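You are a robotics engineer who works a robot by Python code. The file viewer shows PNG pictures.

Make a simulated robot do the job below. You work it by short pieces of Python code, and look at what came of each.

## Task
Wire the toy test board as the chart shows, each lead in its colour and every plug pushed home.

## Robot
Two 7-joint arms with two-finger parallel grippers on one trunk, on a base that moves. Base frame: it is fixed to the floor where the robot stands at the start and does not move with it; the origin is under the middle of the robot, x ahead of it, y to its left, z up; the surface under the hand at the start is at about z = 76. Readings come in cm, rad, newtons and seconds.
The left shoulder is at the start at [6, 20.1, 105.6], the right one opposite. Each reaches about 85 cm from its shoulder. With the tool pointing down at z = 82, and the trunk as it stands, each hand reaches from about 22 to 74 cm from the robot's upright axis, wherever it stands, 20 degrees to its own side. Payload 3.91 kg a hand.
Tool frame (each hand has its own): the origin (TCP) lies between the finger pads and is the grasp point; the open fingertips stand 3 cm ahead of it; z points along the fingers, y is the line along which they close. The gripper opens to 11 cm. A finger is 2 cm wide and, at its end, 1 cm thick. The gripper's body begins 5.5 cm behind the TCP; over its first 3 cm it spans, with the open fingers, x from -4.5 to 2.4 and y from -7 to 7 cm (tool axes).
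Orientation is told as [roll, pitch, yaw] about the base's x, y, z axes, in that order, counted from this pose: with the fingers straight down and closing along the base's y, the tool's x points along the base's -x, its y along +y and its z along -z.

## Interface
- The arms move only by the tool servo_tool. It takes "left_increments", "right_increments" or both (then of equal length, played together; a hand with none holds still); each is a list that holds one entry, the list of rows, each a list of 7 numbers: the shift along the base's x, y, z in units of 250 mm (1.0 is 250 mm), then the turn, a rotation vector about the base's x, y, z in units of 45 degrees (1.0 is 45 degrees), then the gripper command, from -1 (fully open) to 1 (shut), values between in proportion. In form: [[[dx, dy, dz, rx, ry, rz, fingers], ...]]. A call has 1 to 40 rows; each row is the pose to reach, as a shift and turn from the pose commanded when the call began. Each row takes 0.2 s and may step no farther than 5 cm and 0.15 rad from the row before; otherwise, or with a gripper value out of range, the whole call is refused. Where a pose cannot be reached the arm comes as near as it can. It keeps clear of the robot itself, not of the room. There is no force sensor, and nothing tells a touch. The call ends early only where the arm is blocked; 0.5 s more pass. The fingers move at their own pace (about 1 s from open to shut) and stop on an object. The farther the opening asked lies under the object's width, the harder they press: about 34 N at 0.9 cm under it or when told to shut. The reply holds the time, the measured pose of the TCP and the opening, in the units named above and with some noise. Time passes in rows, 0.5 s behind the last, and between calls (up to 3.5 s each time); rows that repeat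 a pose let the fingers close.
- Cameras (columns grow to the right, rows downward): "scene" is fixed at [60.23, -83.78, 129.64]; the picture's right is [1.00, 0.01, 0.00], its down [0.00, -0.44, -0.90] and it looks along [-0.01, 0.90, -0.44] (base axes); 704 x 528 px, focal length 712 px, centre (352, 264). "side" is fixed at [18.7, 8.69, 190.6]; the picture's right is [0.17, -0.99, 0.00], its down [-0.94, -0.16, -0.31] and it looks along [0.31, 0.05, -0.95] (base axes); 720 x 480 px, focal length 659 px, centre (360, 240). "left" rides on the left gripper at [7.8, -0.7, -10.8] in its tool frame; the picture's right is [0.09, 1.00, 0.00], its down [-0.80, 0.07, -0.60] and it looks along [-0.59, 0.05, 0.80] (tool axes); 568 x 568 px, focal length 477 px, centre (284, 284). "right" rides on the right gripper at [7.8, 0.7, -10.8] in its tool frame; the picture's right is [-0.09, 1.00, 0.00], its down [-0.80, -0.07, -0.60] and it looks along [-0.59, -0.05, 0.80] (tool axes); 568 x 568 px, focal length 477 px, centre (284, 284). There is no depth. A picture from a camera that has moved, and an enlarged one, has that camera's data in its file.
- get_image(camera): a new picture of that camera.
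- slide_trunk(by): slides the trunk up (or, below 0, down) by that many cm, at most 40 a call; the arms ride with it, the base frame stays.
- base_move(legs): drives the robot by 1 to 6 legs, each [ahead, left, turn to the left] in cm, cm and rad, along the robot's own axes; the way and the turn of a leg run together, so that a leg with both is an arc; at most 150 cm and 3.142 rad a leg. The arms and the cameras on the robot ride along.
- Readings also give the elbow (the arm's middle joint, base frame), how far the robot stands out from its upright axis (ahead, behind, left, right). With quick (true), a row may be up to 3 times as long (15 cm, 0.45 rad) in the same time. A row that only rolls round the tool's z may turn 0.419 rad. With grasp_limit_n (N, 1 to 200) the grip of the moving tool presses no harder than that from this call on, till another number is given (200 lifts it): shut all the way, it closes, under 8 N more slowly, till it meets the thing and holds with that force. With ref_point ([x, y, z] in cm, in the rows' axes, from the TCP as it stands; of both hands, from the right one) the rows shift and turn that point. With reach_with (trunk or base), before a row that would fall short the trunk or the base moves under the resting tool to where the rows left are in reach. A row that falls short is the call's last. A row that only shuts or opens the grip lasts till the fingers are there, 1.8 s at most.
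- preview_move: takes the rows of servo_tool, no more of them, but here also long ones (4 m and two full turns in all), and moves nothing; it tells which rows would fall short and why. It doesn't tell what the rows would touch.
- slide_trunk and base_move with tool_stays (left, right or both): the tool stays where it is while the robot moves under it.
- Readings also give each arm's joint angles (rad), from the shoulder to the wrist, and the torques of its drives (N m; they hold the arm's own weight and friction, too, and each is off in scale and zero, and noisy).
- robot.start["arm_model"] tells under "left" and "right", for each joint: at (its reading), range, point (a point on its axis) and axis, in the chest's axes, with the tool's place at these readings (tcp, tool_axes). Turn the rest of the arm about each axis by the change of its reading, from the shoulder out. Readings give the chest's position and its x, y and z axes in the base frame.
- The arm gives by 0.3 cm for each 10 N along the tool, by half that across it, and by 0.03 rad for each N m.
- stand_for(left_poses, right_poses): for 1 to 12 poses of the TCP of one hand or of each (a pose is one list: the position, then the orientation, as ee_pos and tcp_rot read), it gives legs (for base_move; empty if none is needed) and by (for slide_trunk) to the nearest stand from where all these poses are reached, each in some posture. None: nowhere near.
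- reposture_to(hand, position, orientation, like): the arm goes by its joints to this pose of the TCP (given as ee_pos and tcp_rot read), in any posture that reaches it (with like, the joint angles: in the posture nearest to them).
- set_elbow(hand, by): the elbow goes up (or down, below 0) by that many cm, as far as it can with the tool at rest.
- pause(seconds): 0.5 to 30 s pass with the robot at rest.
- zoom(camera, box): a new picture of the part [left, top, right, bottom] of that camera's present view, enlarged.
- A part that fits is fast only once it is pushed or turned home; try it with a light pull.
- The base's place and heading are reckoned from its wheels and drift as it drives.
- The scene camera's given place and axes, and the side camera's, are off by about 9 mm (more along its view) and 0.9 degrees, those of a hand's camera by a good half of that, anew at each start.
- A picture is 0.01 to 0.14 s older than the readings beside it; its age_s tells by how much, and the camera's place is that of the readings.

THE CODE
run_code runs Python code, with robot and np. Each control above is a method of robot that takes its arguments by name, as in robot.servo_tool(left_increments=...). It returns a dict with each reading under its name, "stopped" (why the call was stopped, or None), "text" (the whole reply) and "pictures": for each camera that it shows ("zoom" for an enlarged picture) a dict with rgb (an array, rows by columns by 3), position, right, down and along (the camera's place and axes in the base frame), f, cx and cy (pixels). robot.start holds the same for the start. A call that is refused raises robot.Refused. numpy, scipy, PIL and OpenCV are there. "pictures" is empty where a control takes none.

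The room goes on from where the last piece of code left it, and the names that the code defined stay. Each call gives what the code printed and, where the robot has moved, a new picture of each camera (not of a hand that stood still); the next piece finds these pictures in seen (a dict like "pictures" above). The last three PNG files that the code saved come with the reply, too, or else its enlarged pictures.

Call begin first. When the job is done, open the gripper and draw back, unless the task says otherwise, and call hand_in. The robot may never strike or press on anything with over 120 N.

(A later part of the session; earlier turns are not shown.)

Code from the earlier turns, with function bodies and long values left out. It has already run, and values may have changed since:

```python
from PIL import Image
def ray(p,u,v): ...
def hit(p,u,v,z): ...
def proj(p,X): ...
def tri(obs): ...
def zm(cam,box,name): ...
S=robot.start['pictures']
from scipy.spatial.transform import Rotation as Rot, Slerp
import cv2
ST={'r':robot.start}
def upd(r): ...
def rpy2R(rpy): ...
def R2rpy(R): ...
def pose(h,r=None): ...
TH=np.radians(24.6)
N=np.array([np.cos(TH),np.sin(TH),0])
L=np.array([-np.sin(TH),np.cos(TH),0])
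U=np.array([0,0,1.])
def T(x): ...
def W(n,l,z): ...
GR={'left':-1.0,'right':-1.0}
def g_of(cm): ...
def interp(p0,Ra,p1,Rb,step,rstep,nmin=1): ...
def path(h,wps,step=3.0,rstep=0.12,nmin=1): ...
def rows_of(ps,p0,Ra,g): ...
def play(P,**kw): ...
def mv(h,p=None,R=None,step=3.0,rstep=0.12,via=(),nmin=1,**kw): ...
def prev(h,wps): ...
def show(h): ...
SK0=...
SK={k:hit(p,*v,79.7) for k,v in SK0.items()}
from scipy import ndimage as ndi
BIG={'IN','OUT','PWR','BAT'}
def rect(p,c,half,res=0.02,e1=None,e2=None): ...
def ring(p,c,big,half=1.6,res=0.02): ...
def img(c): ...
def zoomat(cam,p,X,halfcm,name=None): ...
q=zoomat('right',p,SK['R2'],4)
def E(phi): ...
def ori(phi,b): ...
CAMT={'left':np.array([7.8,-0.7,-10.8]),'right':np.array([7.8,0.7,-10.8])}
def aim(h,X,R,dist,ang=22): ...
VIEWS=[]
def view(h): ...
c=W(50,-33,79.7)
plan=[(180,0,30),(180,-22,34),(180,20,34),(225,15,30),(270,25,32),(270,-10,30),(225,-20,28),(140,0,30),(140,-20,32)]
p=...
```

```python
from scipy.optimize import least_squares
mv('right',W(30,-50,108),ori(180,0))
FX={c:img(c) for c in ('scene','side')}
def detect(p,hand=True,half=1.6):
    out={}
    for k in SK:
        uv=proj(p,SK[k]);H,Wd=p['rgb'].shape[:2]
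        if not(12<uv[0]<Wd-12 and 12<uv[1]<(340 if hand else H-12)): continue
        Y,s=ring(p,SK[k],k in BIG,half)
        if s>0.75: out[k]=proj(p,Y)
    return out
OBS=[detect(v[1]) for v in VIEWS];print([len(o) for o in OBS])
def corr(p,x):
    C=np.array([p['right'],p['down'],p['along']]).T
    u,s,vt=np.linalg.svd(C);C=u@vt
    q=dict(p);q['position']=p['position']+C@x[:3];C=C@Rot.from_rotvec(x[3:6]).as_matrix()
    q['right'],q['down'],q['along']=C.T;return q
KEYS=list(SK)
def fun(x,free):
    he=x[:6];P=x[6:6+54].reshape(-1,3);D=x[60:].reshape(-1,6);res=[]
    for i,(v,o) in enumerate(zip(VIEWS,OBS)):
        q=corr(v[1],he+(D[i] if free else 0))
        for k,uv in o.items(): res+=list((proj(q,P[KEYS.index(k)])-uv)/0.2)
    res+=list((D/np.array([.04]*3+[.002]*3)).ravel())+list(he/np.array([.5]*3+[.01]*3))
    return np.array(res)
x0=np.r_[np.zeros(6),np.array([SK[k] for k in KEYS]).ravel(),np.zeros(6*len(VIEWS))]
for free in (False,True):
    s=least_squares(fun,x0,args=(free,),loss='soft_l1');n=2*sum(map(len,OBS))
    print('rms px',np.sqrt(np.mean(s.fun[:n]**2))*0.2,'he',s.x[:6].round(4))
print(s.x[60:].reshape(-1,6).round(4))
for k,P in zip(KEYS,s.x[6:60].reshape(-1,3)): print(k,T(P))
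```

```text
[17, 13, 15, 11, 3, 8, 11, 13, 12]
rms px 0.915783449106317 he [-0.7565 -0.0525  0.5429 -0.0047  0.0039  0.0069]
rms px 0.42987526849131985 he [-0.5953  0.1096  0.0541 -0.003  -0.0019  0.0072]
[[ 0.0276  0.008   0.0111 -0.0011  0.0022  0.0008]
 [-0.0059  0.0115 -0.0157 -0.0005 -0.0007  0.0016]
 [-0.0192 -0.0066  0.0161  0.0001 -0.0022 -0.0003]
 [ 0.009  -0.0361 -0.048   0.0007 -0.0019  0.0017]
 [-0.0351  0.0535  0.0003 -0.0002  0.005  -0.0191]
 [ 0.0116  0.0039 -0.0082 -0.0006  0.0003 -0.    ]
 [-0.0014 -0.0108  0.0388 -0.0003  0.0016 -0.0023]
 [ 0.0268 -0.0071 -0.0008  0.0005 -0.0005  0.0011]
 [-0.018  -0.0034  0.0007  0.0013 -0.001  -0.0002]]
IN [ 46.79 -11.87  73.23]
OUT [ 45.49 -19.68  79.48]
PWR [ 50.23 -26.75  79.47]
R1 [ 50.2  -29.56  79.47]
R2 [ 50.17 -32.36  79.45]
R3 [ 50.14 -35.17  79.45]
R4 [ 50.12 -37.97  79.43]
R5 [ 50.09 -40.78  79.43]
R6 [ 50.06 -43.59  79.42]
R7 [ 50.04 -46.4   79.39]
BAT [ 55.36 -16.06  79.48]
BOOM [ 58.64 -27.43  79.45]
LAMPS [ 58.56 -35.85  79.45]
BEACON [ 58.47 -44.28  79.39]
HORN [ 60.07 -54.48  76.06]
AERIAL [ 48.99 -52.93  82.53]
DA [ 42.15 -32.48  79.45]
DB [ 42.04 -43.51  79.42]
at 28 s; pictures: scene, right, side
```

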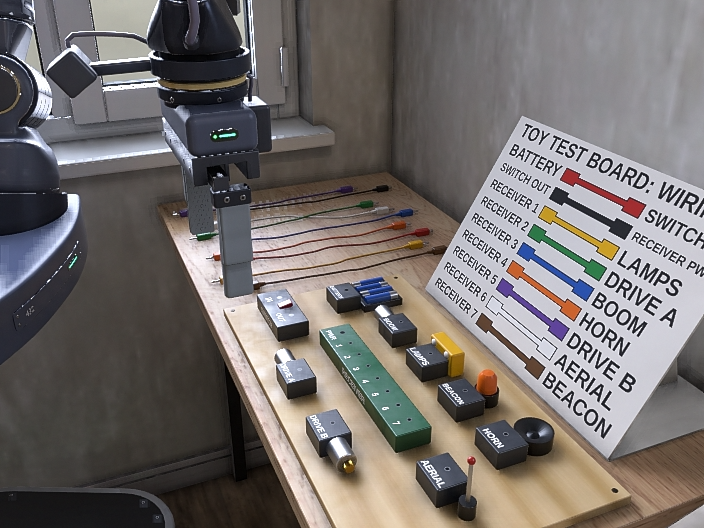

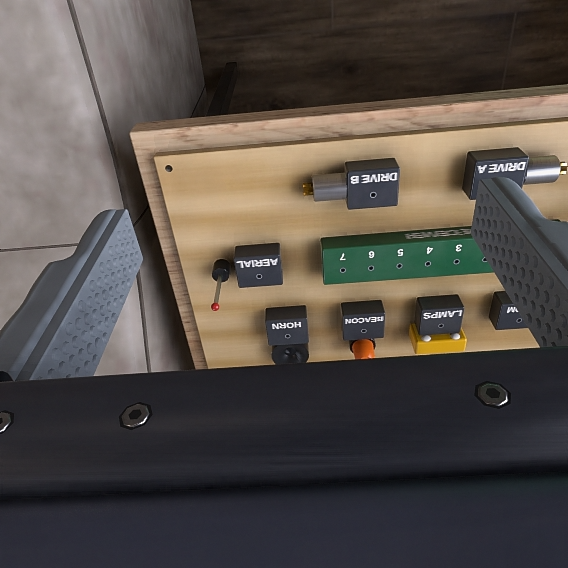

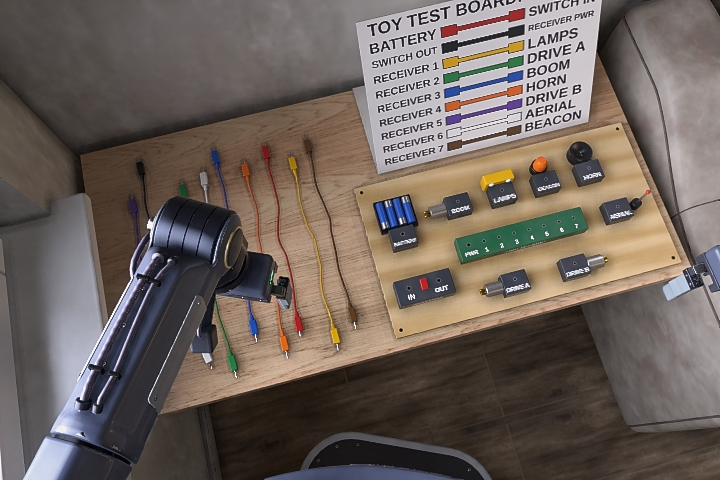

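```python
HE={'right':s.x[:6].copy(),'left':np.zeros(6),'scene':np.zeros(6),'side':np.zeros(6)}
for k,P in zip(KEYS,s.x[6:60].reshape(-1,3)):
    SK[k]=P.copy() if abs(P[2]-79.44)<0.1 else SK[k]+W(0.35,-0.5,0)
    SK[k][2]=79.44
view('right')
OBS=[detect(corr(v[1],HE['right']),half=1.0) for v in VIEWS];print([len(o) for o in OBS])
ZF=[]
for cam in ('scene','side'):
    for c in (W(50,-22,79.4),W(50,-45,79.4)):
        q=zoomat(cam,FX[cam],c,10 if cam=='scene' else 13);o=detect(q,False,half=1.7);ZF.append((cam,q,o));print(cam,list(o))
def fun(x):
    he=x[:6];fx={'scene':x[6:12],'side':x[12:18]};P=np.c_[x[19:55].reshape(-1,2),np.full(18,x[18])];D=x[55:].reshape(-1,6);res=[]
    for i,(v,o) in enumerate(zip(VIEWS,OBS)):
        q=corr(v[1],he+D[i])
        for k,uv in o.items(): res+=list((proj(q,P[KEYS.index(k)])-uv)/0.2)
    for cam,q,o in ZF:
        q=corr(q,fx[cam])
        for k,uv in o.items(): res+=list((proj(q,P[KEYS.index(k)])-uv)/0.3)
    res+=list((D/np.array([.04]*3+[.002]*3)).ravel())+list(he/np.array([.5]*3+[.01]*3))+list(x[6:18]/np.array(([1]*3+[.016]*3)*2))
    return np.array(res)
x0=np.r_[HE['right'],np.zeros(12),79.44,np.array([SK[k][:2] for k in KEYS]).ravel(),np.zeros(6*len(VIEWS))]
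s=least_squares(fun,x0,loss='cauchy',f_scale=2);n=2*sum(map(len,OBS));m=2*sum(len(z[2]) for z in ZF)
print(np.median(abs(s.fun[:n]))*.2,np.abs(s.fun[:n]).max()*.2,(s.fun[n:n+m]*.3).round(1))
print(s.x[:18].reshape(3,6).round(4),s.x[18]);print(s.x[55:].reshape(-1,6).round(4))
for k,P in zip(KEYS,s.x[19:55].reshape(-1,2)): print(k,T(np.r_[P,s.x[18]]))
```

```text
[17, 13, 15, 11, 2, 9, 11, 13, 12, 11]
scene []
scene ['HORN', 'AERIAL']
side ['IN', 'OUT', 'PWR', 'R1', 'R2', 'R3', 'R4', 'R5', 'BAT', 'BOOM', 'LAMPS', 'DA']
side ['PWR', 'R1', 'R2', 'R3', 'R4', 'R5', 'R6', 'R7', 'LAMPS', 'BEACON', 'HORN', 'DA', 'DB']
0.023210738830869104 0.13373189415494835 [ 0.  -0.  -0.   0.  -0.   0.1  0.1 -0.   0.1 -0.  -0.   0.   0.  -0.
  0.  -0.   0.  -0.  -0.  -0.  -0.1 -0.  -0.   0.   0.  -0.   0.  -0.1
  0.1  0.  -0.   0.   0.  -0.   0.  -0.   0.   0.  -0.  -0.  -0.1 -0.
 -0.1  0.  -0.   0.   0.   0.1  0.1  0.   0.   0.  -0.   0. ]
[[-0.5232  0.1238 -0.01   -0.0034 -0.0039  0.005 ]
 [-0.5332  0.1728 -0.3101  0.0014 -0.011  -0.0066]
 [-0.17   -0.1401 -0.2551 -0.0009 -0.0071  0.0083]] 79.52942091495343
[[ 0.0532  0.0043  0.0108 -0.0013  0.0027  0.0002]
 [-0.0079  0.0191 -0.0246 -0.0009 -0.0003  0.0011]
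 [-0.0315  0.0116  0.0272 -0.0005 -0.001  -0.0013]
 [ 0.0042 -0.0036 -0.0201  0.0008 -0.001   0.0001]
 [-0.0018 -0.0207 -0.0014  0.0017 -0.0003  0.0001]
 [ 0.0108  0.0157 -0.002  -0.0004  0.0007  0.0002]
 [-0.0027 -0.0064  0.0277  0.0001  0.0016 -0.002 ]
 [ 0.0143 -0.014  -0.0165 -0.0005 -0.      0.0009]
 [-0.0194 -0.0077 -0.0149  0.0014 -0.001   0.0002]
 [-0.0103  0.0023  0.0158 -0.0004 -0.0006  0.0003]]
IN [ 45.51 -14.28  79.53]
OUT [ 45.47 -19.69  79.53]
PWR [ 50.21 -26.75  79.53]
R1 [ 50.19 -29.56  79.53]
R2 [ 50.16 -32.36  79.53]
R3 [ 50.14 -35.17  79.53]
R4 [ 50.11 -37.97  79.53]
R5 [ 50.09 -40.78  79.53]
R6 [ 50.07 -43.58  79.53]
R7 [ 50.04 -46.39  79.53]
BAT [ 55.32 -16.06  79.53]
BOOM [ 58.62 -27.42  79.53]
LAMPS [ 58.55 -35.84  79.53]
BEACON [ 58.47 -44.26  79.53]
HORN [ 58.4  -52.66  79.53]
AERIAL [ 49.97 -54.79  79.53]
DA [ 42.15 -32.49  79.53]
DB [ 42.05 -43.51  79.53]
at 29 s; pictures: scene, side, 072_zoom.png, 073_zoom.png, 074_zoom.png
```

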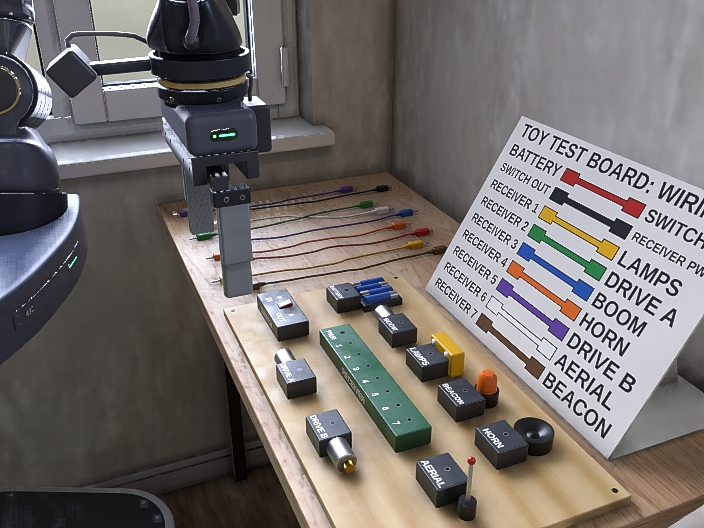

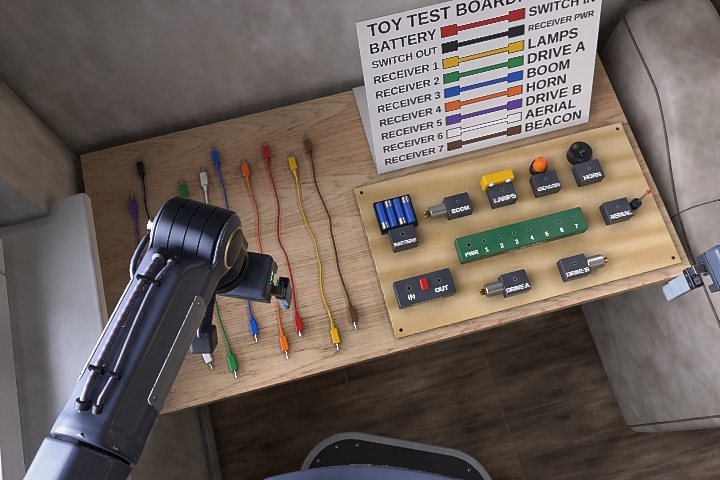

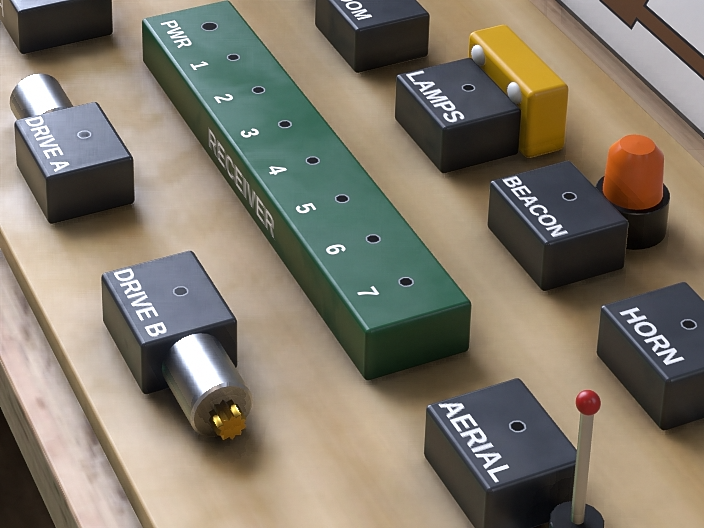

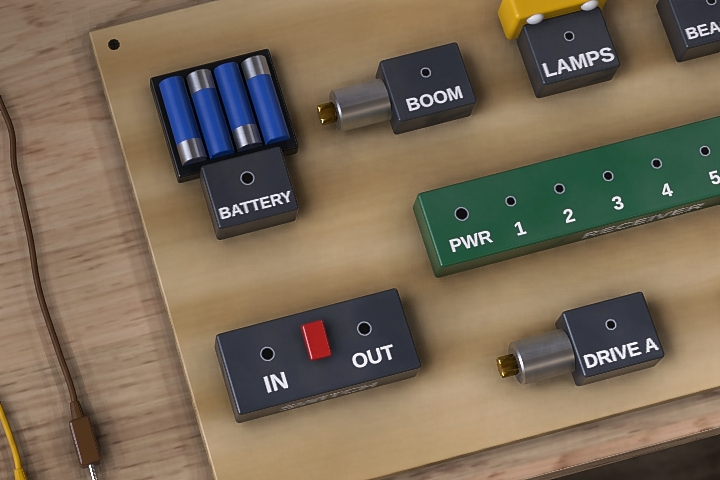

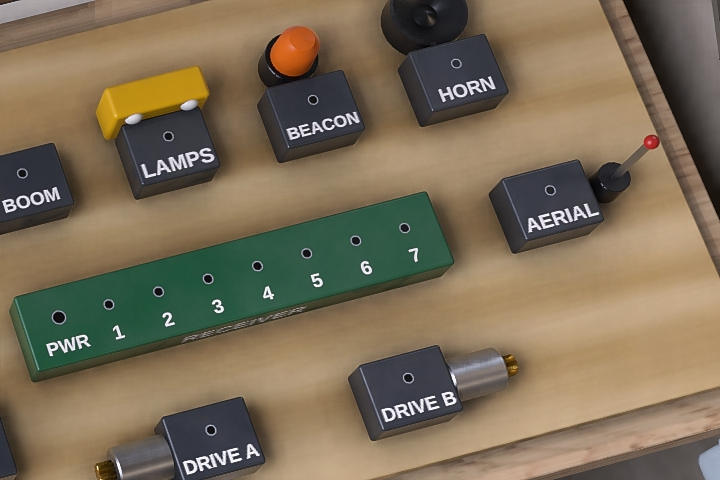

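```python
HE['right']=s.x[:6].copy();HE['scene']=s.x[6:12].copy();HE['side']=s.x[12:18].copy();ZS=s.x[18]
for k,P in zip(KEYS,s.x[19:55].reshape(-1,2)): SK[k]=np.r_[P,ZS]
ZF=[(c,q,detect(corr(q,HE[c]),False,half=1.4)) for c,q,o in ZF];print([list(z[2]) for z in ZF])
upd(robot.slide_trunk(by=8))
show('left');show('right')
c=W(50,-27,79.5)
for phi,b,d in [(180,0,32),(180,25,32),(135,25,30),(100,30,30),(90,5,30),(135,0,26),(200,15,28)]:
    R=ori(phi,b);p=aim('left',c,R,d);t=prev('left',[(p,R)])['text'];print(phi,b,T(p),t[:200])
    if t.startswith('every'):
        mv('left',p,R);view('left');show('left')
```

```text
[['OUT', 'R1', 'R2', 'R3', 'R4', 'BAT', 'BOOM', 'DA'], ['R1', 'R2', 'R3', 'R4', 'R5', 'R6', 'R7', 'LAMPS', 'BEACON', 'HORN', 'AERIAL', 'DA', 'DB'], ['IN', 'OUT', 'PWR', 'R1', 'R2', 'R3', 'R4', 'R5', 'BAT', 'BOOM', 'LAMPS', 'DA'], ['PWR', 'R1', 'R2', 'R3', 'R4', 'R5', 'R6', 'R7', 'BOOM', 'LAMPS', 'BEACON', 'HORN', 'AERIAL', 'DA', 'DB']]
left T [ 44.14  10.48 117.94] z [-0. -0. -1.] x [-0.91  0.42  0.  ] open 11.01 q [0.206, -0.017, 0.244, 1.836, -0.353, 1.351, 0.12] elb [ 18.22  26.47 145.33]
right T [ 29.88 -50.21 115.71] z [-0.    0.01 -1.  ] x [-1.  0.  0.] open 11.02 q [0.457, 0.38, 0.489, 1.408, -0.525, 1.422, -0.339] elb [  0.62 -40.21 141.21]
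180 0 [ 45.81 -26.3   98.37] every row is in reach
left T [ 45.82 -26.23  98.44] z [-0.  0. -1.] x [-1. -0.  0.] open 11.01 q [-0.356, 1.058, 0.255, 1.244, -0.593, 1.119, 1.267] elb [ 37.44   0.85 132.94]
180 25 [ 38.23 -26.3   94.83] every row is in reach
left T [ 38.2  -26.46  94.87] z [ 0.43  0.   -0.91] x [-0.91 -0.   -0.43] open 11.01 q [-0.792, 1.051, -0.052, 1.621, -0.948, 0.789, 1.918] elb [ 26.97  -5.51 136.45]
135 25 [ 43.21 -19.22  93.47] every row is in reach
left T [ 43.09 -19.18  93.61] z [ 0.3  -0.3  -0.91] x [-0.64  0.64 -0.42] open 11.01 q [-0.497, 0.852, -0.086, 1.939, -1.391, 0.278, 1.363] elb [ 32.55   3.21 138.49]
100 30 [ 48.69 -15.57  92.52] every row is in reach
left T [ 48.83 -15.44  92.12] z [ 0.09 -0.49 -0.87] x [-0.15  0.85 -0.5 ] open 11.01 q [0.288, 0.911, 0.515, 1.843, -1.136, 0.34, 0.035] elb [ 43.13  18.18 130.37]
90 5 [ 50.7  -22.09  96.15] every row is in reach
left T [ 50.7  -22.12  96.38] z [-0.   -0.08 -1.  ] x [-0.    1.   -0.08] open 11.01 q [-0.009, 1.091, 0.6, 1.314, -0.916, 1.112, -0.265] elb [ 43.17   7.95 128.08]
135 0 [ 49.12 -25.13  92.81] every row is in reach
left T [ 49.13 -25.21  92.65] z [-0.  0. -1.] x [-0.7   0.71  0.  ] open 11.01 q [-0.183, 1.196, 0.422, 1.187, -0.822, 1.112, 0.508] elb [ 41.61   1.71 127.27]
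200 15 [ 43.63 -28.57  93.45] every row is in reach
left T [ 43.72 -28.49  93.61] z [ 0.25  0.09 -0.96] x [-0.9  -0.33 -0.27] open 11.01 q [-0.555, 1.176, 0.112, 1.278, -0.792, 1.021, 1.895] elb [ 33.48  -5.09 131.59]
at 48 s; pictures: scene, right, left, side
```

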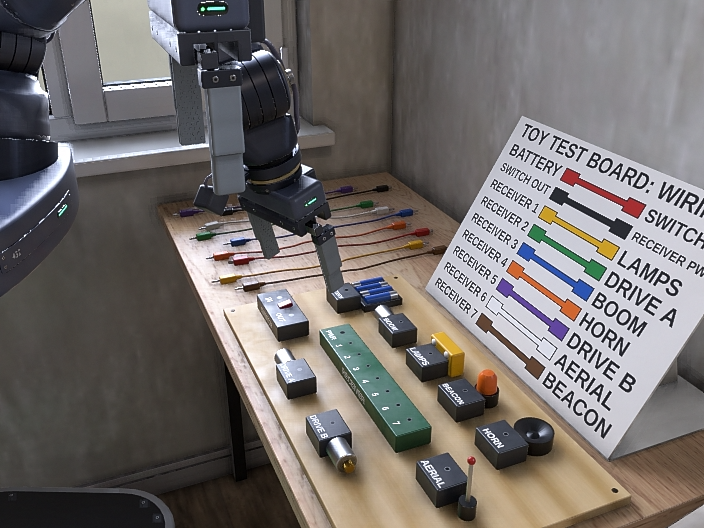

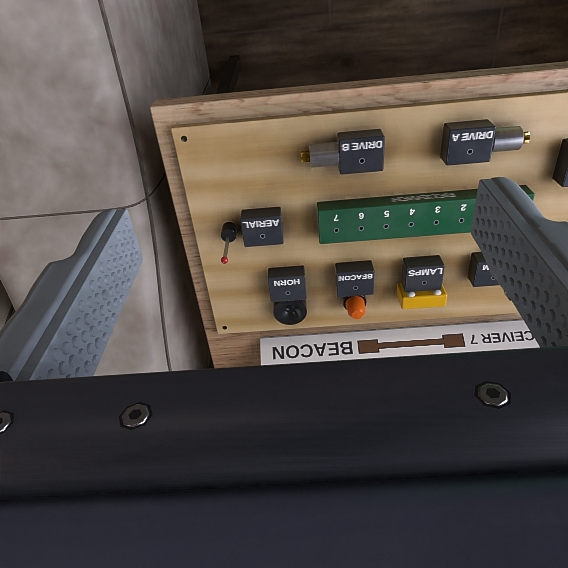

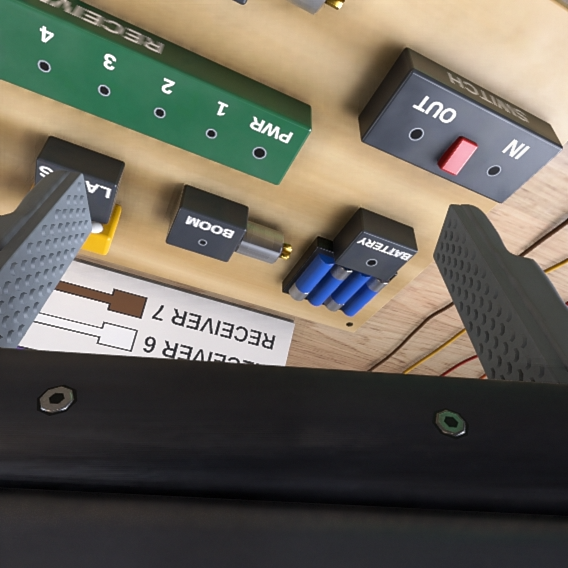

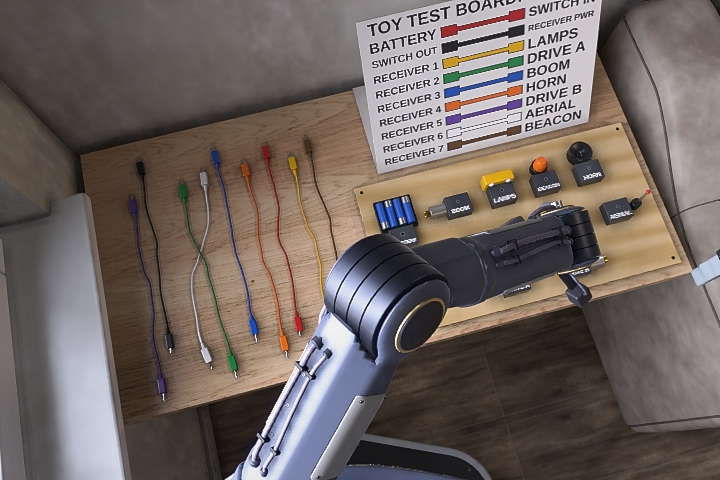

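```python
CN=['right','left','scene','side']
def fun(x):
    he=dict(zip(CN,x[:24].reshape(4,6)));P=np.c_[x[25:61].reshape(-1,2),np.full(18,x[24])];D=x[61:].reshape(-1,6);res=[]
    for i,(v,o) in enumerate(zip(VIEWS,OBS)):
        q=corr(v[1],he[v[0]]+D[i])
        for k,uv in o.items(): res+=list((proj(q,P[KEYS.index(k)])-uv)/0.1)
    for cam,q,o in ZF:
        q=corr(q,he[cam])
        for k,uv in o.items(): res+=list((proj(q,P[KEYS.index(k)])-uv)/0.2)
    res+=list((D/np.array([.025]*3+[.0012]*3)).ravel())+list(x[:24]/np.array(([.5]*3+[.01]*3)*2+([1]*3+[.016]*3)*2))
    res+=[(np.linalg.norm(P[2]-P[9])-19.6)/0.02]
    return np.array(res)
for it in range(2):
    OBS=[detect(corr(v[1],HE[v[0]]),half=1.4 if it==0 and v[0]=='left' else 1.0) for v in VIEWS];print([len(o) for o in OBS])
    x0=np.r_[np.concatenate([HE[c] for c in CN]),ZS,np.array([SK[k][:2] for k in KEYS]).ravel(),np.zeros(6*len(VIEWS))]
    s=least_squares(fun,x0,loss='cauchy',f_scale=2,max_nfev=60);n=2*sum(map(len,OBS));m=2*sum(len(z[2]) for z in ZF)
    print(np.median(abs(s.fun[:n]))*.1,np.abs(s.fun[:n]).max()*.1,np.abs(s.fun[n:n+m]*.2).max())
    HE=dict(zip(CN,s.x[:24].reshape(4,6).copy()));ZS=s.x[24]
    for k,P in zip(KEYS,s.x[25:61].reshape(-1,2)): SK[k]=np.r_[P,ZS]
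print(s.x[:24].reshape(4,6).round(4),ZS);print(s.x[61:].reshape(-1,6).round(4))
for k in KEYS: print(k,T(SK[k]))
def cimg(c): return corr(img(c),HE[c])
def czoom(c,p,X,half,name=None): return corr(zoomat(c,p,X,half,name),HE[c])
ps=cimg('side');pc=cimg('scene')
z1=czoom('side',ps,W(45,14,76.6),13,'a.png');z2=czoom('side',ps,W(76,12,76.6),13,'b.png');z3=czoom('scene',pc,W(44,4,76.6),5,'c.png')
```

```text
[17, 13, 15, 11, 2, 8, 11, 13, 12, 11, 11, 12, 10, 13, 11, 12, 9]
0.04381116445853195 4.383530452257105 1.724681510927212
[17, 13, 15, 11, 2, 8, 11, 13, 12, 11, 11, 12, 14, 13, 11, 12, 9]
0.023235906068663326 0.20672383067159217 0.2146094775483789
[[-5.402e-01  1.096e-01 -1.700e-03 -3.400e-03 -3.300e-03  4.100e-03]
 [ 6.646e-01  2.527e-01  7.808e-01 -1.400e-03 -2.800e-03 -1.400e-03]
 [-1.475e-01 -1.513e-01 -4.973e-01 -1.800e-03 -1.630e-02 -4.800e-03]
 [-4.910e-02 -3.670e-02 -1.287e-01 -5.000e-04 -7.600e-03  7.100e-03]] 79.55385108010573
[[ 1.147e-01 -4.300e-03  2.390e-02 -9.000e-04  1.200e-03 -5.000e-04]
 [-1.470e-02  1.320e-02 -3.570e-02 -8.000e-04 -4.000e-04  9.000e-04]
 [-4.920e-02  1.600e-02  2.090e-02 -5.000e-04 -8.000e-04 -1.200e-03]
 [ 1.930e-02  2.100e-03 -3.490e-02  1.000e-03 -8.000e-04  2.000e-04]
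 [ 1.090e-02 -1.750e-02  1.200e-03  1.300e-03  7.000e-04  5.000e-04]
 [ 3.530e-02  2.220e-02 -1.200e-03 -2.000e-04  1.300e-03  3.000e-04]
 [ 5.900e-03 -1.590e-02  2.200e-02  6.000e-04  2.000e-03 -2.100e-03]
 [-2.500e-03 -1.610e-02 -1.550e-02 -8.000e-04 -3.000e-04  7.000e-04]
 [-4.320e-02 -6.300e-03 -1.120e-02  1.500e-03 -1.200e-03  0.000e+00]
 [-1.060e-02  8.100e-03  1.850e-02 -6.000e-04 -8.000e-04  2.000e-04]
 [-1.040e-02  3.070e-02  7.970e-02 -5.000e-04 -2.000e-04 -7.000e-04]
 [-8.900e-03 -3.050e-02 -2.040e-02  1.100e-03  5.000e-04 -1.000e-04]
 [ 5.020e-02  4.900e-03  8.700e-03  0.000e+00  5.000e-04 -8.000e-04]
 [-7.700e-03 -1.991e-01  1.390e-02 -5.000e-04  9.000e-04  9.000e-04]
 [ 8.300e-03 -9.250e-02 -9.220e-02  4.000e-04 -1.000e-03  3.000e-04]
 [ 1.510e-02  1.470e-02 -7.560e-02  6.000e-04  4.000e-04  7.000e-04]
 [-1.031e-01  1.640e-02  2.270e-02 -1.400e-03 -1.900e-03 -3.000e-04]]
IN [ 45.46 -14.33  79.55]
OUT [ 45.42 -19.73  79.55]
PWR [ 50.17 -26.78  79.55]
R1 [ 50.15 -29.58  79.55]
R2 [ 50.13 -32.38  79.55]
R3 [ 50.11 -35.18  79.55]
R4 [ 50.08 -37.98  79.55]
R5 [ 50.06 -40.78  79.55]
R6 [ 50.04 -43.59  79.55]
R7 [ 50.02 -46.39  79.55]
BAT [ 55.25 -16.1   79.55]
BOOM [ 58.57 -27.44  79.55]
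LAMPS [ 58.51 -35.84  79.55]
BEACON [ 58.43 -44.25  79.55]
HORN [ 58.38 -52.66  79.55]
AERIAL [ 49.96 -54.79  79.55]
DA [ 42.12 -32.52  79.55]
DB [ 42.04 -43.52  79.55]
at 48 s; pictures: a.png, b.png, c.png
```

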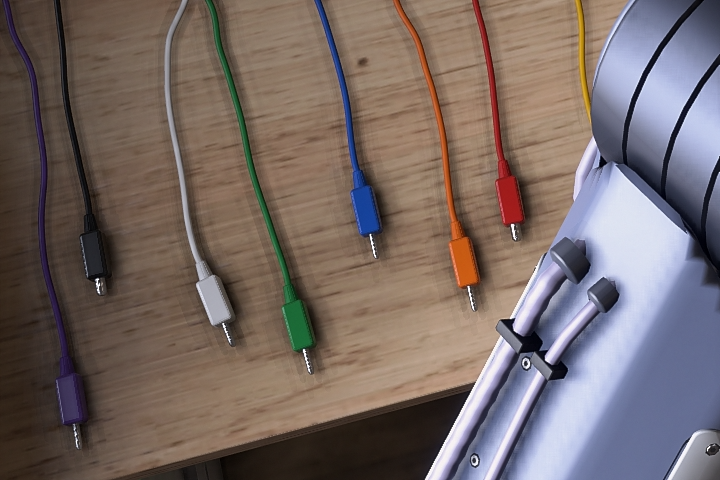

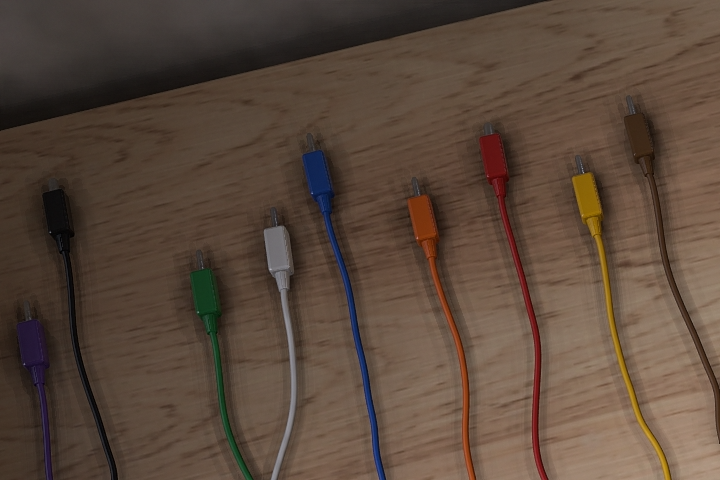

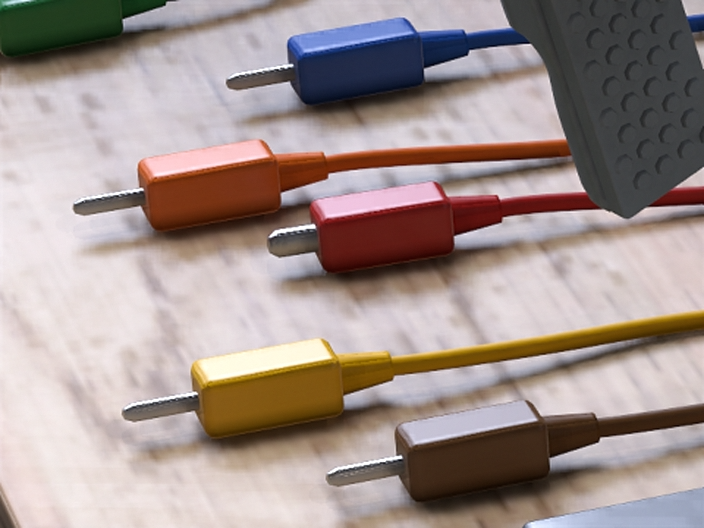

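```python
for nme,a,b in [('blue',(376,258),(227,82)),('orange',(475,311),(74,208)),('red',(516,241),(268,243))]:
    X,res=tri([(z1,*a),(z3,*b)]);print(nme,T(X),res)
mv('left',np.array([38,14,112.]),rpy2R([0,0,0]),via=[(W(42,-24,105),None)])
mv('right',np.array([40,-28,114.]),rpy2R([0,0,0]))
show('left');show('right')
r=upd(robot.base_move(legs=[[10.4,-12.8,0],[0,0,float(TH)]]));print(r['text'])
show('left');show('right')
```

```text
blue [43.88 13.48 76.53] [array([0.1, 0.5]), array([ 1.3, -0.4])]
orange [39.71  8.96 76.52] [array([0. , 0.2]), array([ 0.6, -0.2])]
red [42.79  5.95 76.52] [array([0. , 0.3]), array([ 0.7, -0.2])]
left T [ 40.23  -2.91 112.12] z [-0. -0. -1.] x [-0.91  0.42  0.  ] open 11.01 q [-0.047, 0.244, 0.374, 1.915, -0.436, 1.185, 0.623] elb [ 25.92  22.25 144.39]
right T [ 24.63 -42.07 114.09] z [ 0.   -0.01 -1.  ] x [-0.91  0.42 -0.01] open 11.02 q [0.405, 0.143, 0.454, 1.803, -0.443, 1.251, 0.197] elb [ -4.51 -34.78 144.28]
time: 54.9
left_ee_pos: [38.88, 16.05, 112.07]
left_tcp_rot: [-0.004, 0.004, 0.438]
left_opening: 11.01
left_joint angles: [-0.045, 0.243, 0.374, 1.916, -0.436, 1.183, 0.623]
left_joint torques: [-4.72, -6.73, 2.02, -5.36, -0.13, 0.08, 0.09]
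left_elbow: [10.32, 21.58, 144.51]
right_ee_pos: [58.53, -21.11, 114.07]
right_tcp_rot: [-0.007, -0.003, 0.436]
right_opening: 11.02
right_joint angles: [0.407, 0.145, 0.454, 1.801, -0.443, 1.251, 0.194]
right_joint torques: [-1.85, -10.12, 2.8, -4.82, -0.03, -0.13, 0.12]
right_elbow: [33.83, -38.49, 144.23]
trunk travel left (down, up): [-57.9, 1.1]
robot x, y, heading: [10.3, -12.67, 0.439]
stands out: [44.4, 28.7, 38.3, 40.2]
chest position: [10.78, -12.44, 113.4]
chest axes: [[0.9065, 0.4222, -0.0014], [-0.4222, 0.9065, 0.0004], [0.0014, 0.0002, 1.0]]
left T [ 42.03  -1.59 112.07] z [-0. -0. -1.] x [-1.   -0.01  0.  ] open 11.01 q [-0.045, 0.243, 0.374, 1.916, -0.436, 1.183, 0.623] elb [ 18.37  15.33 144.51]
right T [ 44.43 -43.56 114.07] z [ 0.   -0.01 -1.  ] x [-1.   -0.01 -0.  ] open 11.02 q [0.407, 0.145, 0.454, 1.801, -0.443, 1.251, 0.194] elb [ 14.74 -49.08 144.23]
at 55 s; pictures: scene, right, left, side
```

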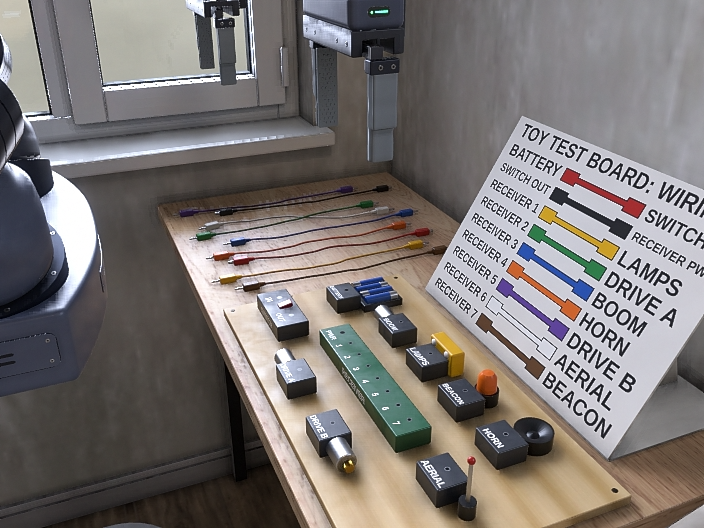

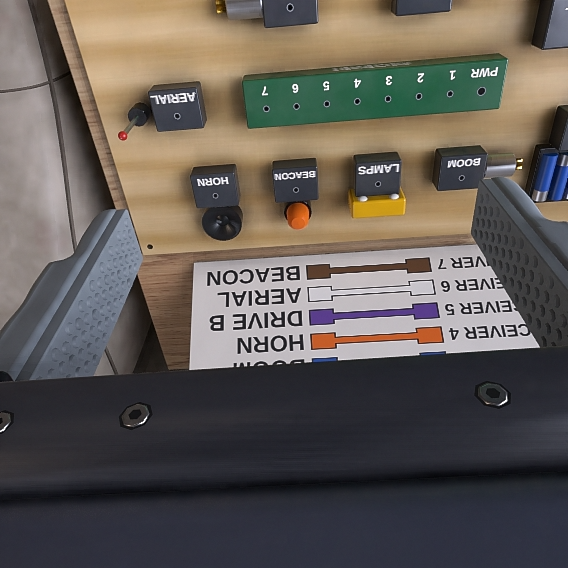

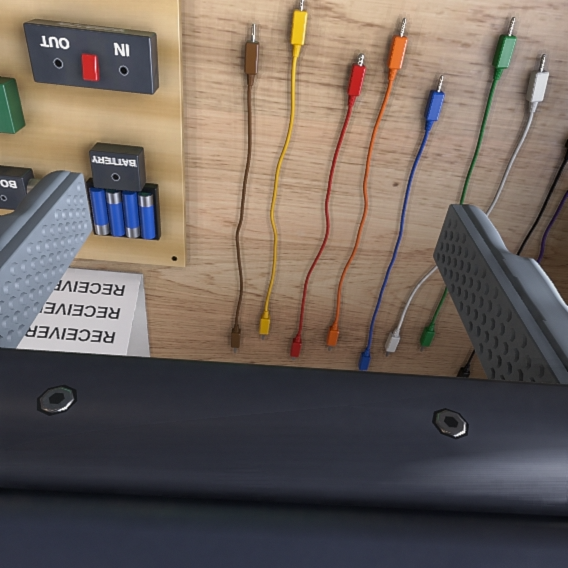

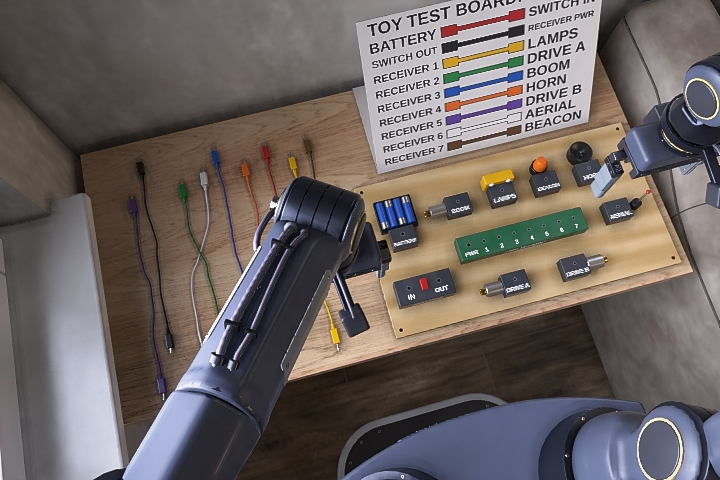

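```python
OD={'R':np.eye(3),'t':np.zeros(3)}
def pose(h,r=None):
    r=r or ST['r']; return OD['R']@np.array(r[h+'_ee_pos'],float)+OD['t'],OD['R']@rpy2R(r[h+'_tcp_rot'])
def rows_of(ps,p0,Ra,g):
    return [list(map(float,np.r_[OD['R'].T@(p-p0)/25,OD['R'].T@Rot.from_matrix(R@Ra.T).as_rotvec()/(np.pi/4),g])) for p,R in ps]
def fix(c,p):
    q=corr(p,HE[c])
    if c in('left','right'):
        q['position']=OD['R']@q['position']+OD['t']
        for k in('right','down','along'): q[k]=OD['R']@q[k]
    return q
def cimg(c): return fix(c,img(c))
def czoom(c,p,X,half,name=None): return fix(c,zoomat(c,p,X,half,name))
def wshift(p,x,c):
    R=Rot.from_rotvec(x[3:6]).as_matrix();q=dict(p);q['position']=R@(p['position']-c)+c+x[:3]
    for k in('right','down','along'): q[k]=R@p[k]
    return q
def relocal(ps,half=1.3):
    ob=[detect(p,half=half) for p in ps];c=W(50,-33,79.5)
    f=lambda x:np.concatenate([proj(wshift(p,np.r_[x[:2],0,0,0,x[2]],c),SK[k])-uv for p,o in zip(ps,ob) for k,uv in o.items()])
    s=least_squares(f,np.zeros(3),loss='soft_l1');print([len(o) for o in ob],s.x,np.abs(s.fun).max())
    R=Rot.from_rotvec([0,0,s.x[2]]).as_matrix();OD['R']=R@OD['R'];OD['t']=R@(OD['t']-c)+c+np.r_[s.x[:2],0]
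upd(robot.pause(seconds=0.5))
relocal([cimg('left'),cimg('right')])
def grip(h,cm,**kw):
    GR[h]=g_of(cm);return upd(robot.servo_tool(**{h+'_increments':[[[0,0,0,0,0,0,GR[h]]]]},**kw))
def camtool(h,p):
    t,R=pose(h);q=dict(p);q['position']=R.T@(p['position']-t)
    for k in('right','down','along'): q[k]=R.T@p[k]
    return q
def mark(p,pts,name,col=(255,0,255)):
    im=p['rgb'].copy()
    for X in pts:
        u,v=proj(p,X)-0.5;cv2.circle(im,(int(u*16),int(v*16)),2*16,col,1,cv2.LINE_AA,4)
    if name: Image.fromarray(im).save(name)
    return im
ims=[]
for h in('left','right'):
    grip(h,3.0);upd(robot.pause(seconds=0.6));o=ST['r'][h+'_opening'];print(o)
    t,R=pose(h);p=cimg(h);q=czoom(h,p,t+R@[0,0,2],3.5);print(camtool(h,p)['position'])
    ims.append(mark(q,[t+R@[x,y*o/2,z] for x in(-1,1) for y in(-1,1) for z in(0,3)],None))
Image.fromarray(np.hstack(ims)).save('a.png')
t,R=pose('right');pc=cimg('scene');q=czoom('scene',pc,t+R@[0,0,1],3.5);mark(q,[t+R@[x,y*1.5,z] for x in(-1,1) for y in(-1,1) for z in(0,3)],'b.png');
```

```text
[3, 13] [-0.19929652 -0.04476635  0.00057258] 1.1993692755492873
2.99
[  7.2690345   -0.01637134 -10.30710081]
3.04
[  7.63591826   0.14585586 -10.71191846]
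at 60 s; pictures: scene, right, left, side, a.png, b.png
```

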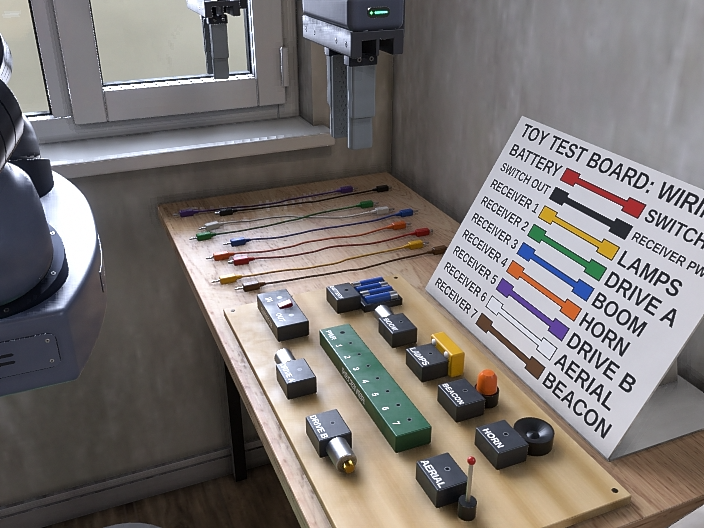

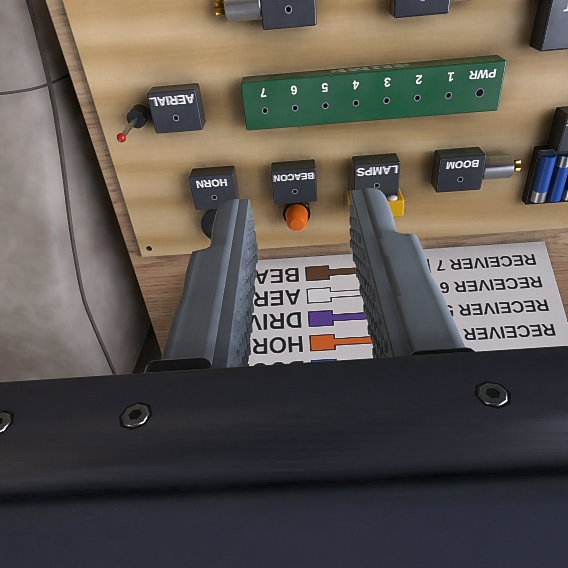

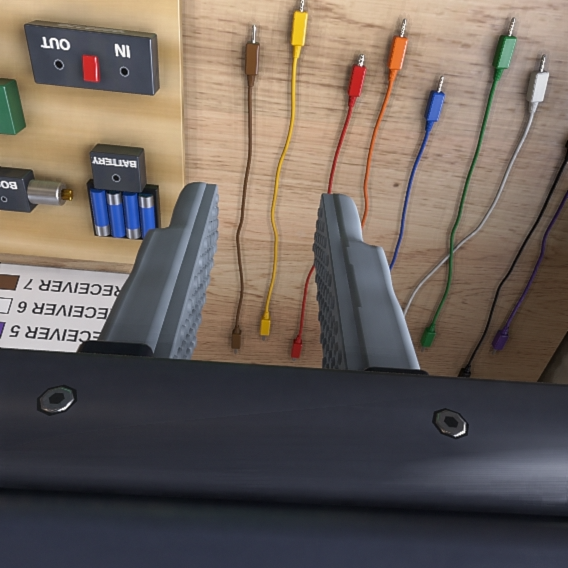

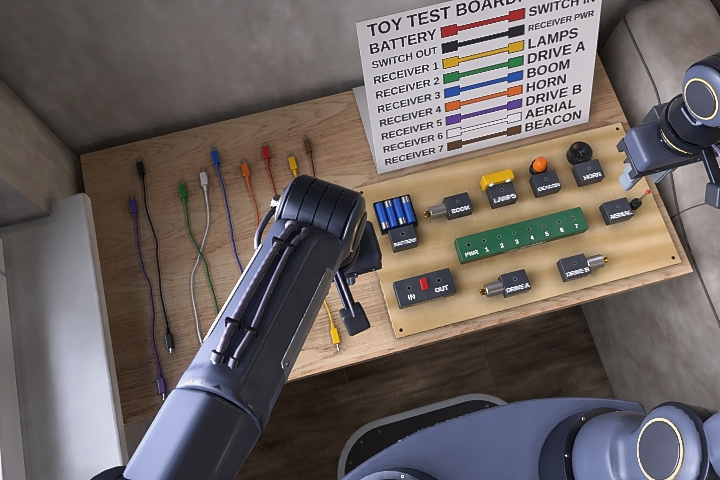

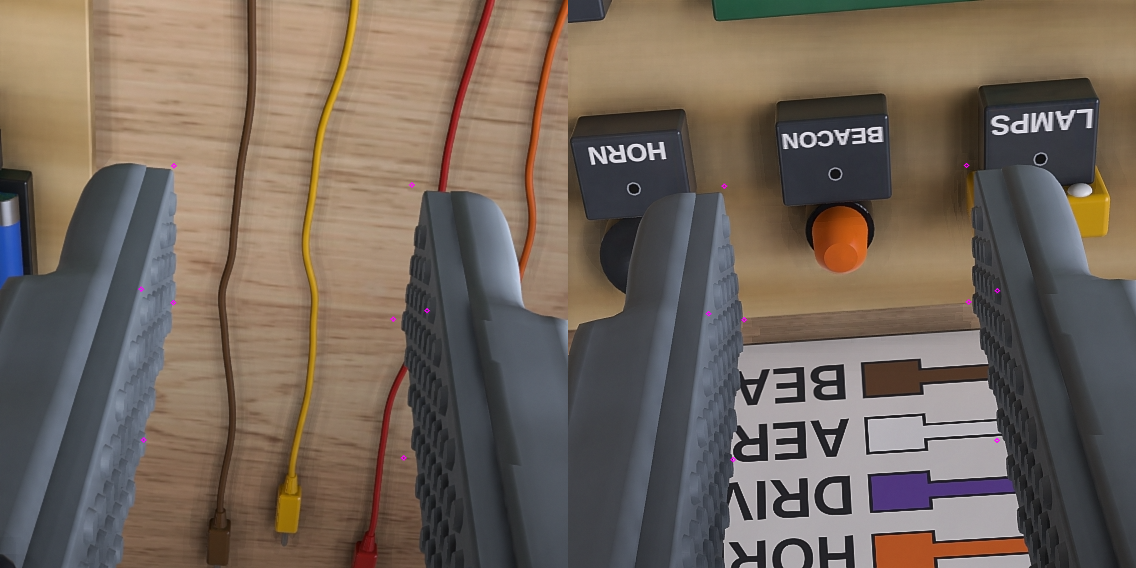

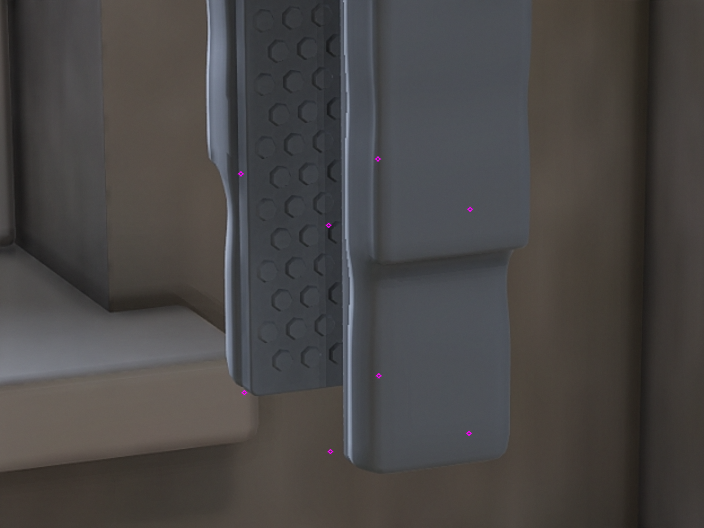

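```python
FAR={}
for k,a,b in [('purple',(31,320),(36,366)),('black',(55,190),(60,233)),('green',(203,270),(208,314)),('white',(276,227),(281,271)),('blue',(314,151),(320,194)),('orange',(419,196),(425,239)),('red',(491,135),(496,177)),('yellow',(583,174),(589,217)),('brown',(634,114),(641,156))]:
    A,B=hit(z2,*a,77.0),hit(z2,*b,77.0);d=T(A-B);FAR[k]=((A+B)/2-0.5*U,np.degrees(np.arctan2(d[1],d[0])));print(k,T(FAR[k][0]),round(FAR[k][1],1),np.linalg.norm(A-B).round(2))
print([T(hit(S['side'],*uv,76)) for uv in [(353,88),(377,174)]])
def pickR(az,a=60):
    p=E(az);a=np.radians(a);z=np.sin(a)*p-np.cos(a)*U;x=np.cos(a)*p+np.sin(a)*U
    return np.array([x,np.cross(z,x),z]).T
c,az=FAR['brown'];R=pickR(az)
tcp=c-0.2*E(az)-0.45*U-R@np.array([-1,0,3.])
print(T(tcp))
print(prev('left',[(tcp+8*U,R),(tcp,R)])['text'])
print(Rot.from_matrix(R@pose('left')[1].T).magnitude())
```

```text
purple [74.67 30.02 76.5 ] -3.4 2.69
black [81.93 27.53 76.5 ] -3.3 2.61
green [75.11 20.62 76.5 ] -4.6 2.6
white [76.53 16.36 76.5 ] -5.3 2.62
blue [80.43 13.46 76.5 ] -4.1 2.63
orange [76.27  8.49 76.5 ] -4.9 2.59
red [78.81  3.94 76.5 ] -6.5 2.56
yellow [75.15 -0.39 76.5 ] -6.2 2.59
brown [77.93 -3.96 76.5 ] -5.3 2.58
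[array([ 88.05, -16.56,  76.  ]), array([ 68.95, -16.2 ,  76.  ])]
[75.64 -3.74 78.42]
every row is in reach
3.05215642491574
at 60 s; pictures: scene, side
```

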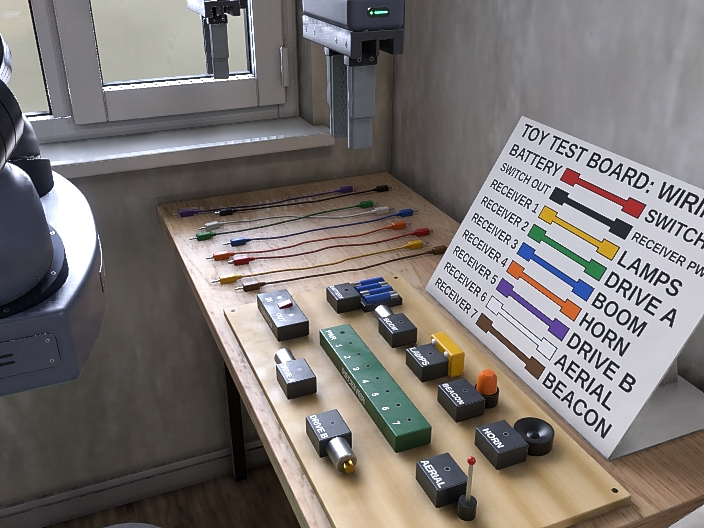

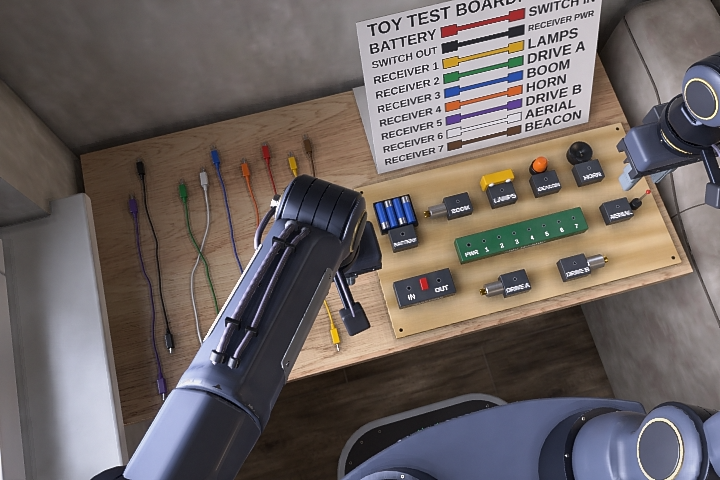

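```python
AM=robot.start['arm_model']
def fk(h,q,r=None):
    r=r or ST['r'];m=AM[h];Rm=np.eye(3);t=np.zeros(3);pts=[];axs=[]
    for i in range(7):
        a=Rm@np.array(m['axis'][i]);a/=np.linalg.norm(a);pt=Rm@np.array(m['point'][i])+t;pts.append(pt);axs.append(a)
        Q=Rot.from_rotvec(a*(q[i]-m['at'][i])).as_matrix();Rm=Q@Rm;t=Q@(t-pt)+pt
    C=OD['R']@np.array(r['chest axes']).T;c=OD['R']@np.array(r['chest position'])+OD['t']
    return C@(Rm@np.array(m['tcp'])+t)+c,C@Rm@np.array(m['tool_axes']).T,np.array(pts)@C.T+c,np.array(axs)@C.T
for h in AM:
    a=fk(h,ST['r'][h+'_joint angles']);print(a[0]-pose(h)[0],Rot.from_matrix(a[1]@pose(h)[1].T).as_rotvec())
def opath(p0,o0,p1,o1,n=6):
    return [(p0+(p1-p0)*k/n,ori(o0[0]+(o1[0]-o0[0])*k/n,o0[1]+(o1[1]-o0[1])*k/n)) for k in range(1,n+1)]
wps=opath(pose('left')[0],(180,0),W(55,0,104),(45,-10))+opath(W(55,0,104),(45,-10),tcp+10*U,(az,-60))
t=prev('left',wps)['text'];print(t)
if t.startswith('every'):
    mv('left',*wps[-1],via=wps[:-1]);show('left')
```

```text
[-0.04669897 -0.20026354 -0.02200441] [ 0.0014066  -0.00047688 -0.00299442]
[-0.05790575 -0.04692326 -0.12145792] [ 0.00314972 -0.00311958  0.00380595]
every row is in reach
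left T [75.56 -3.82 88.17] z [ 0.86 -0.08 -0.51] x [ 0.51 -0.05  0.86] open 2.99 q [0.213, 1.293, 0.379, 1.368, -2.813, 0.593, -0.998] elb [ 42.27  14.47 120.  ]
at 67 s; pictures: scene, left, side
```

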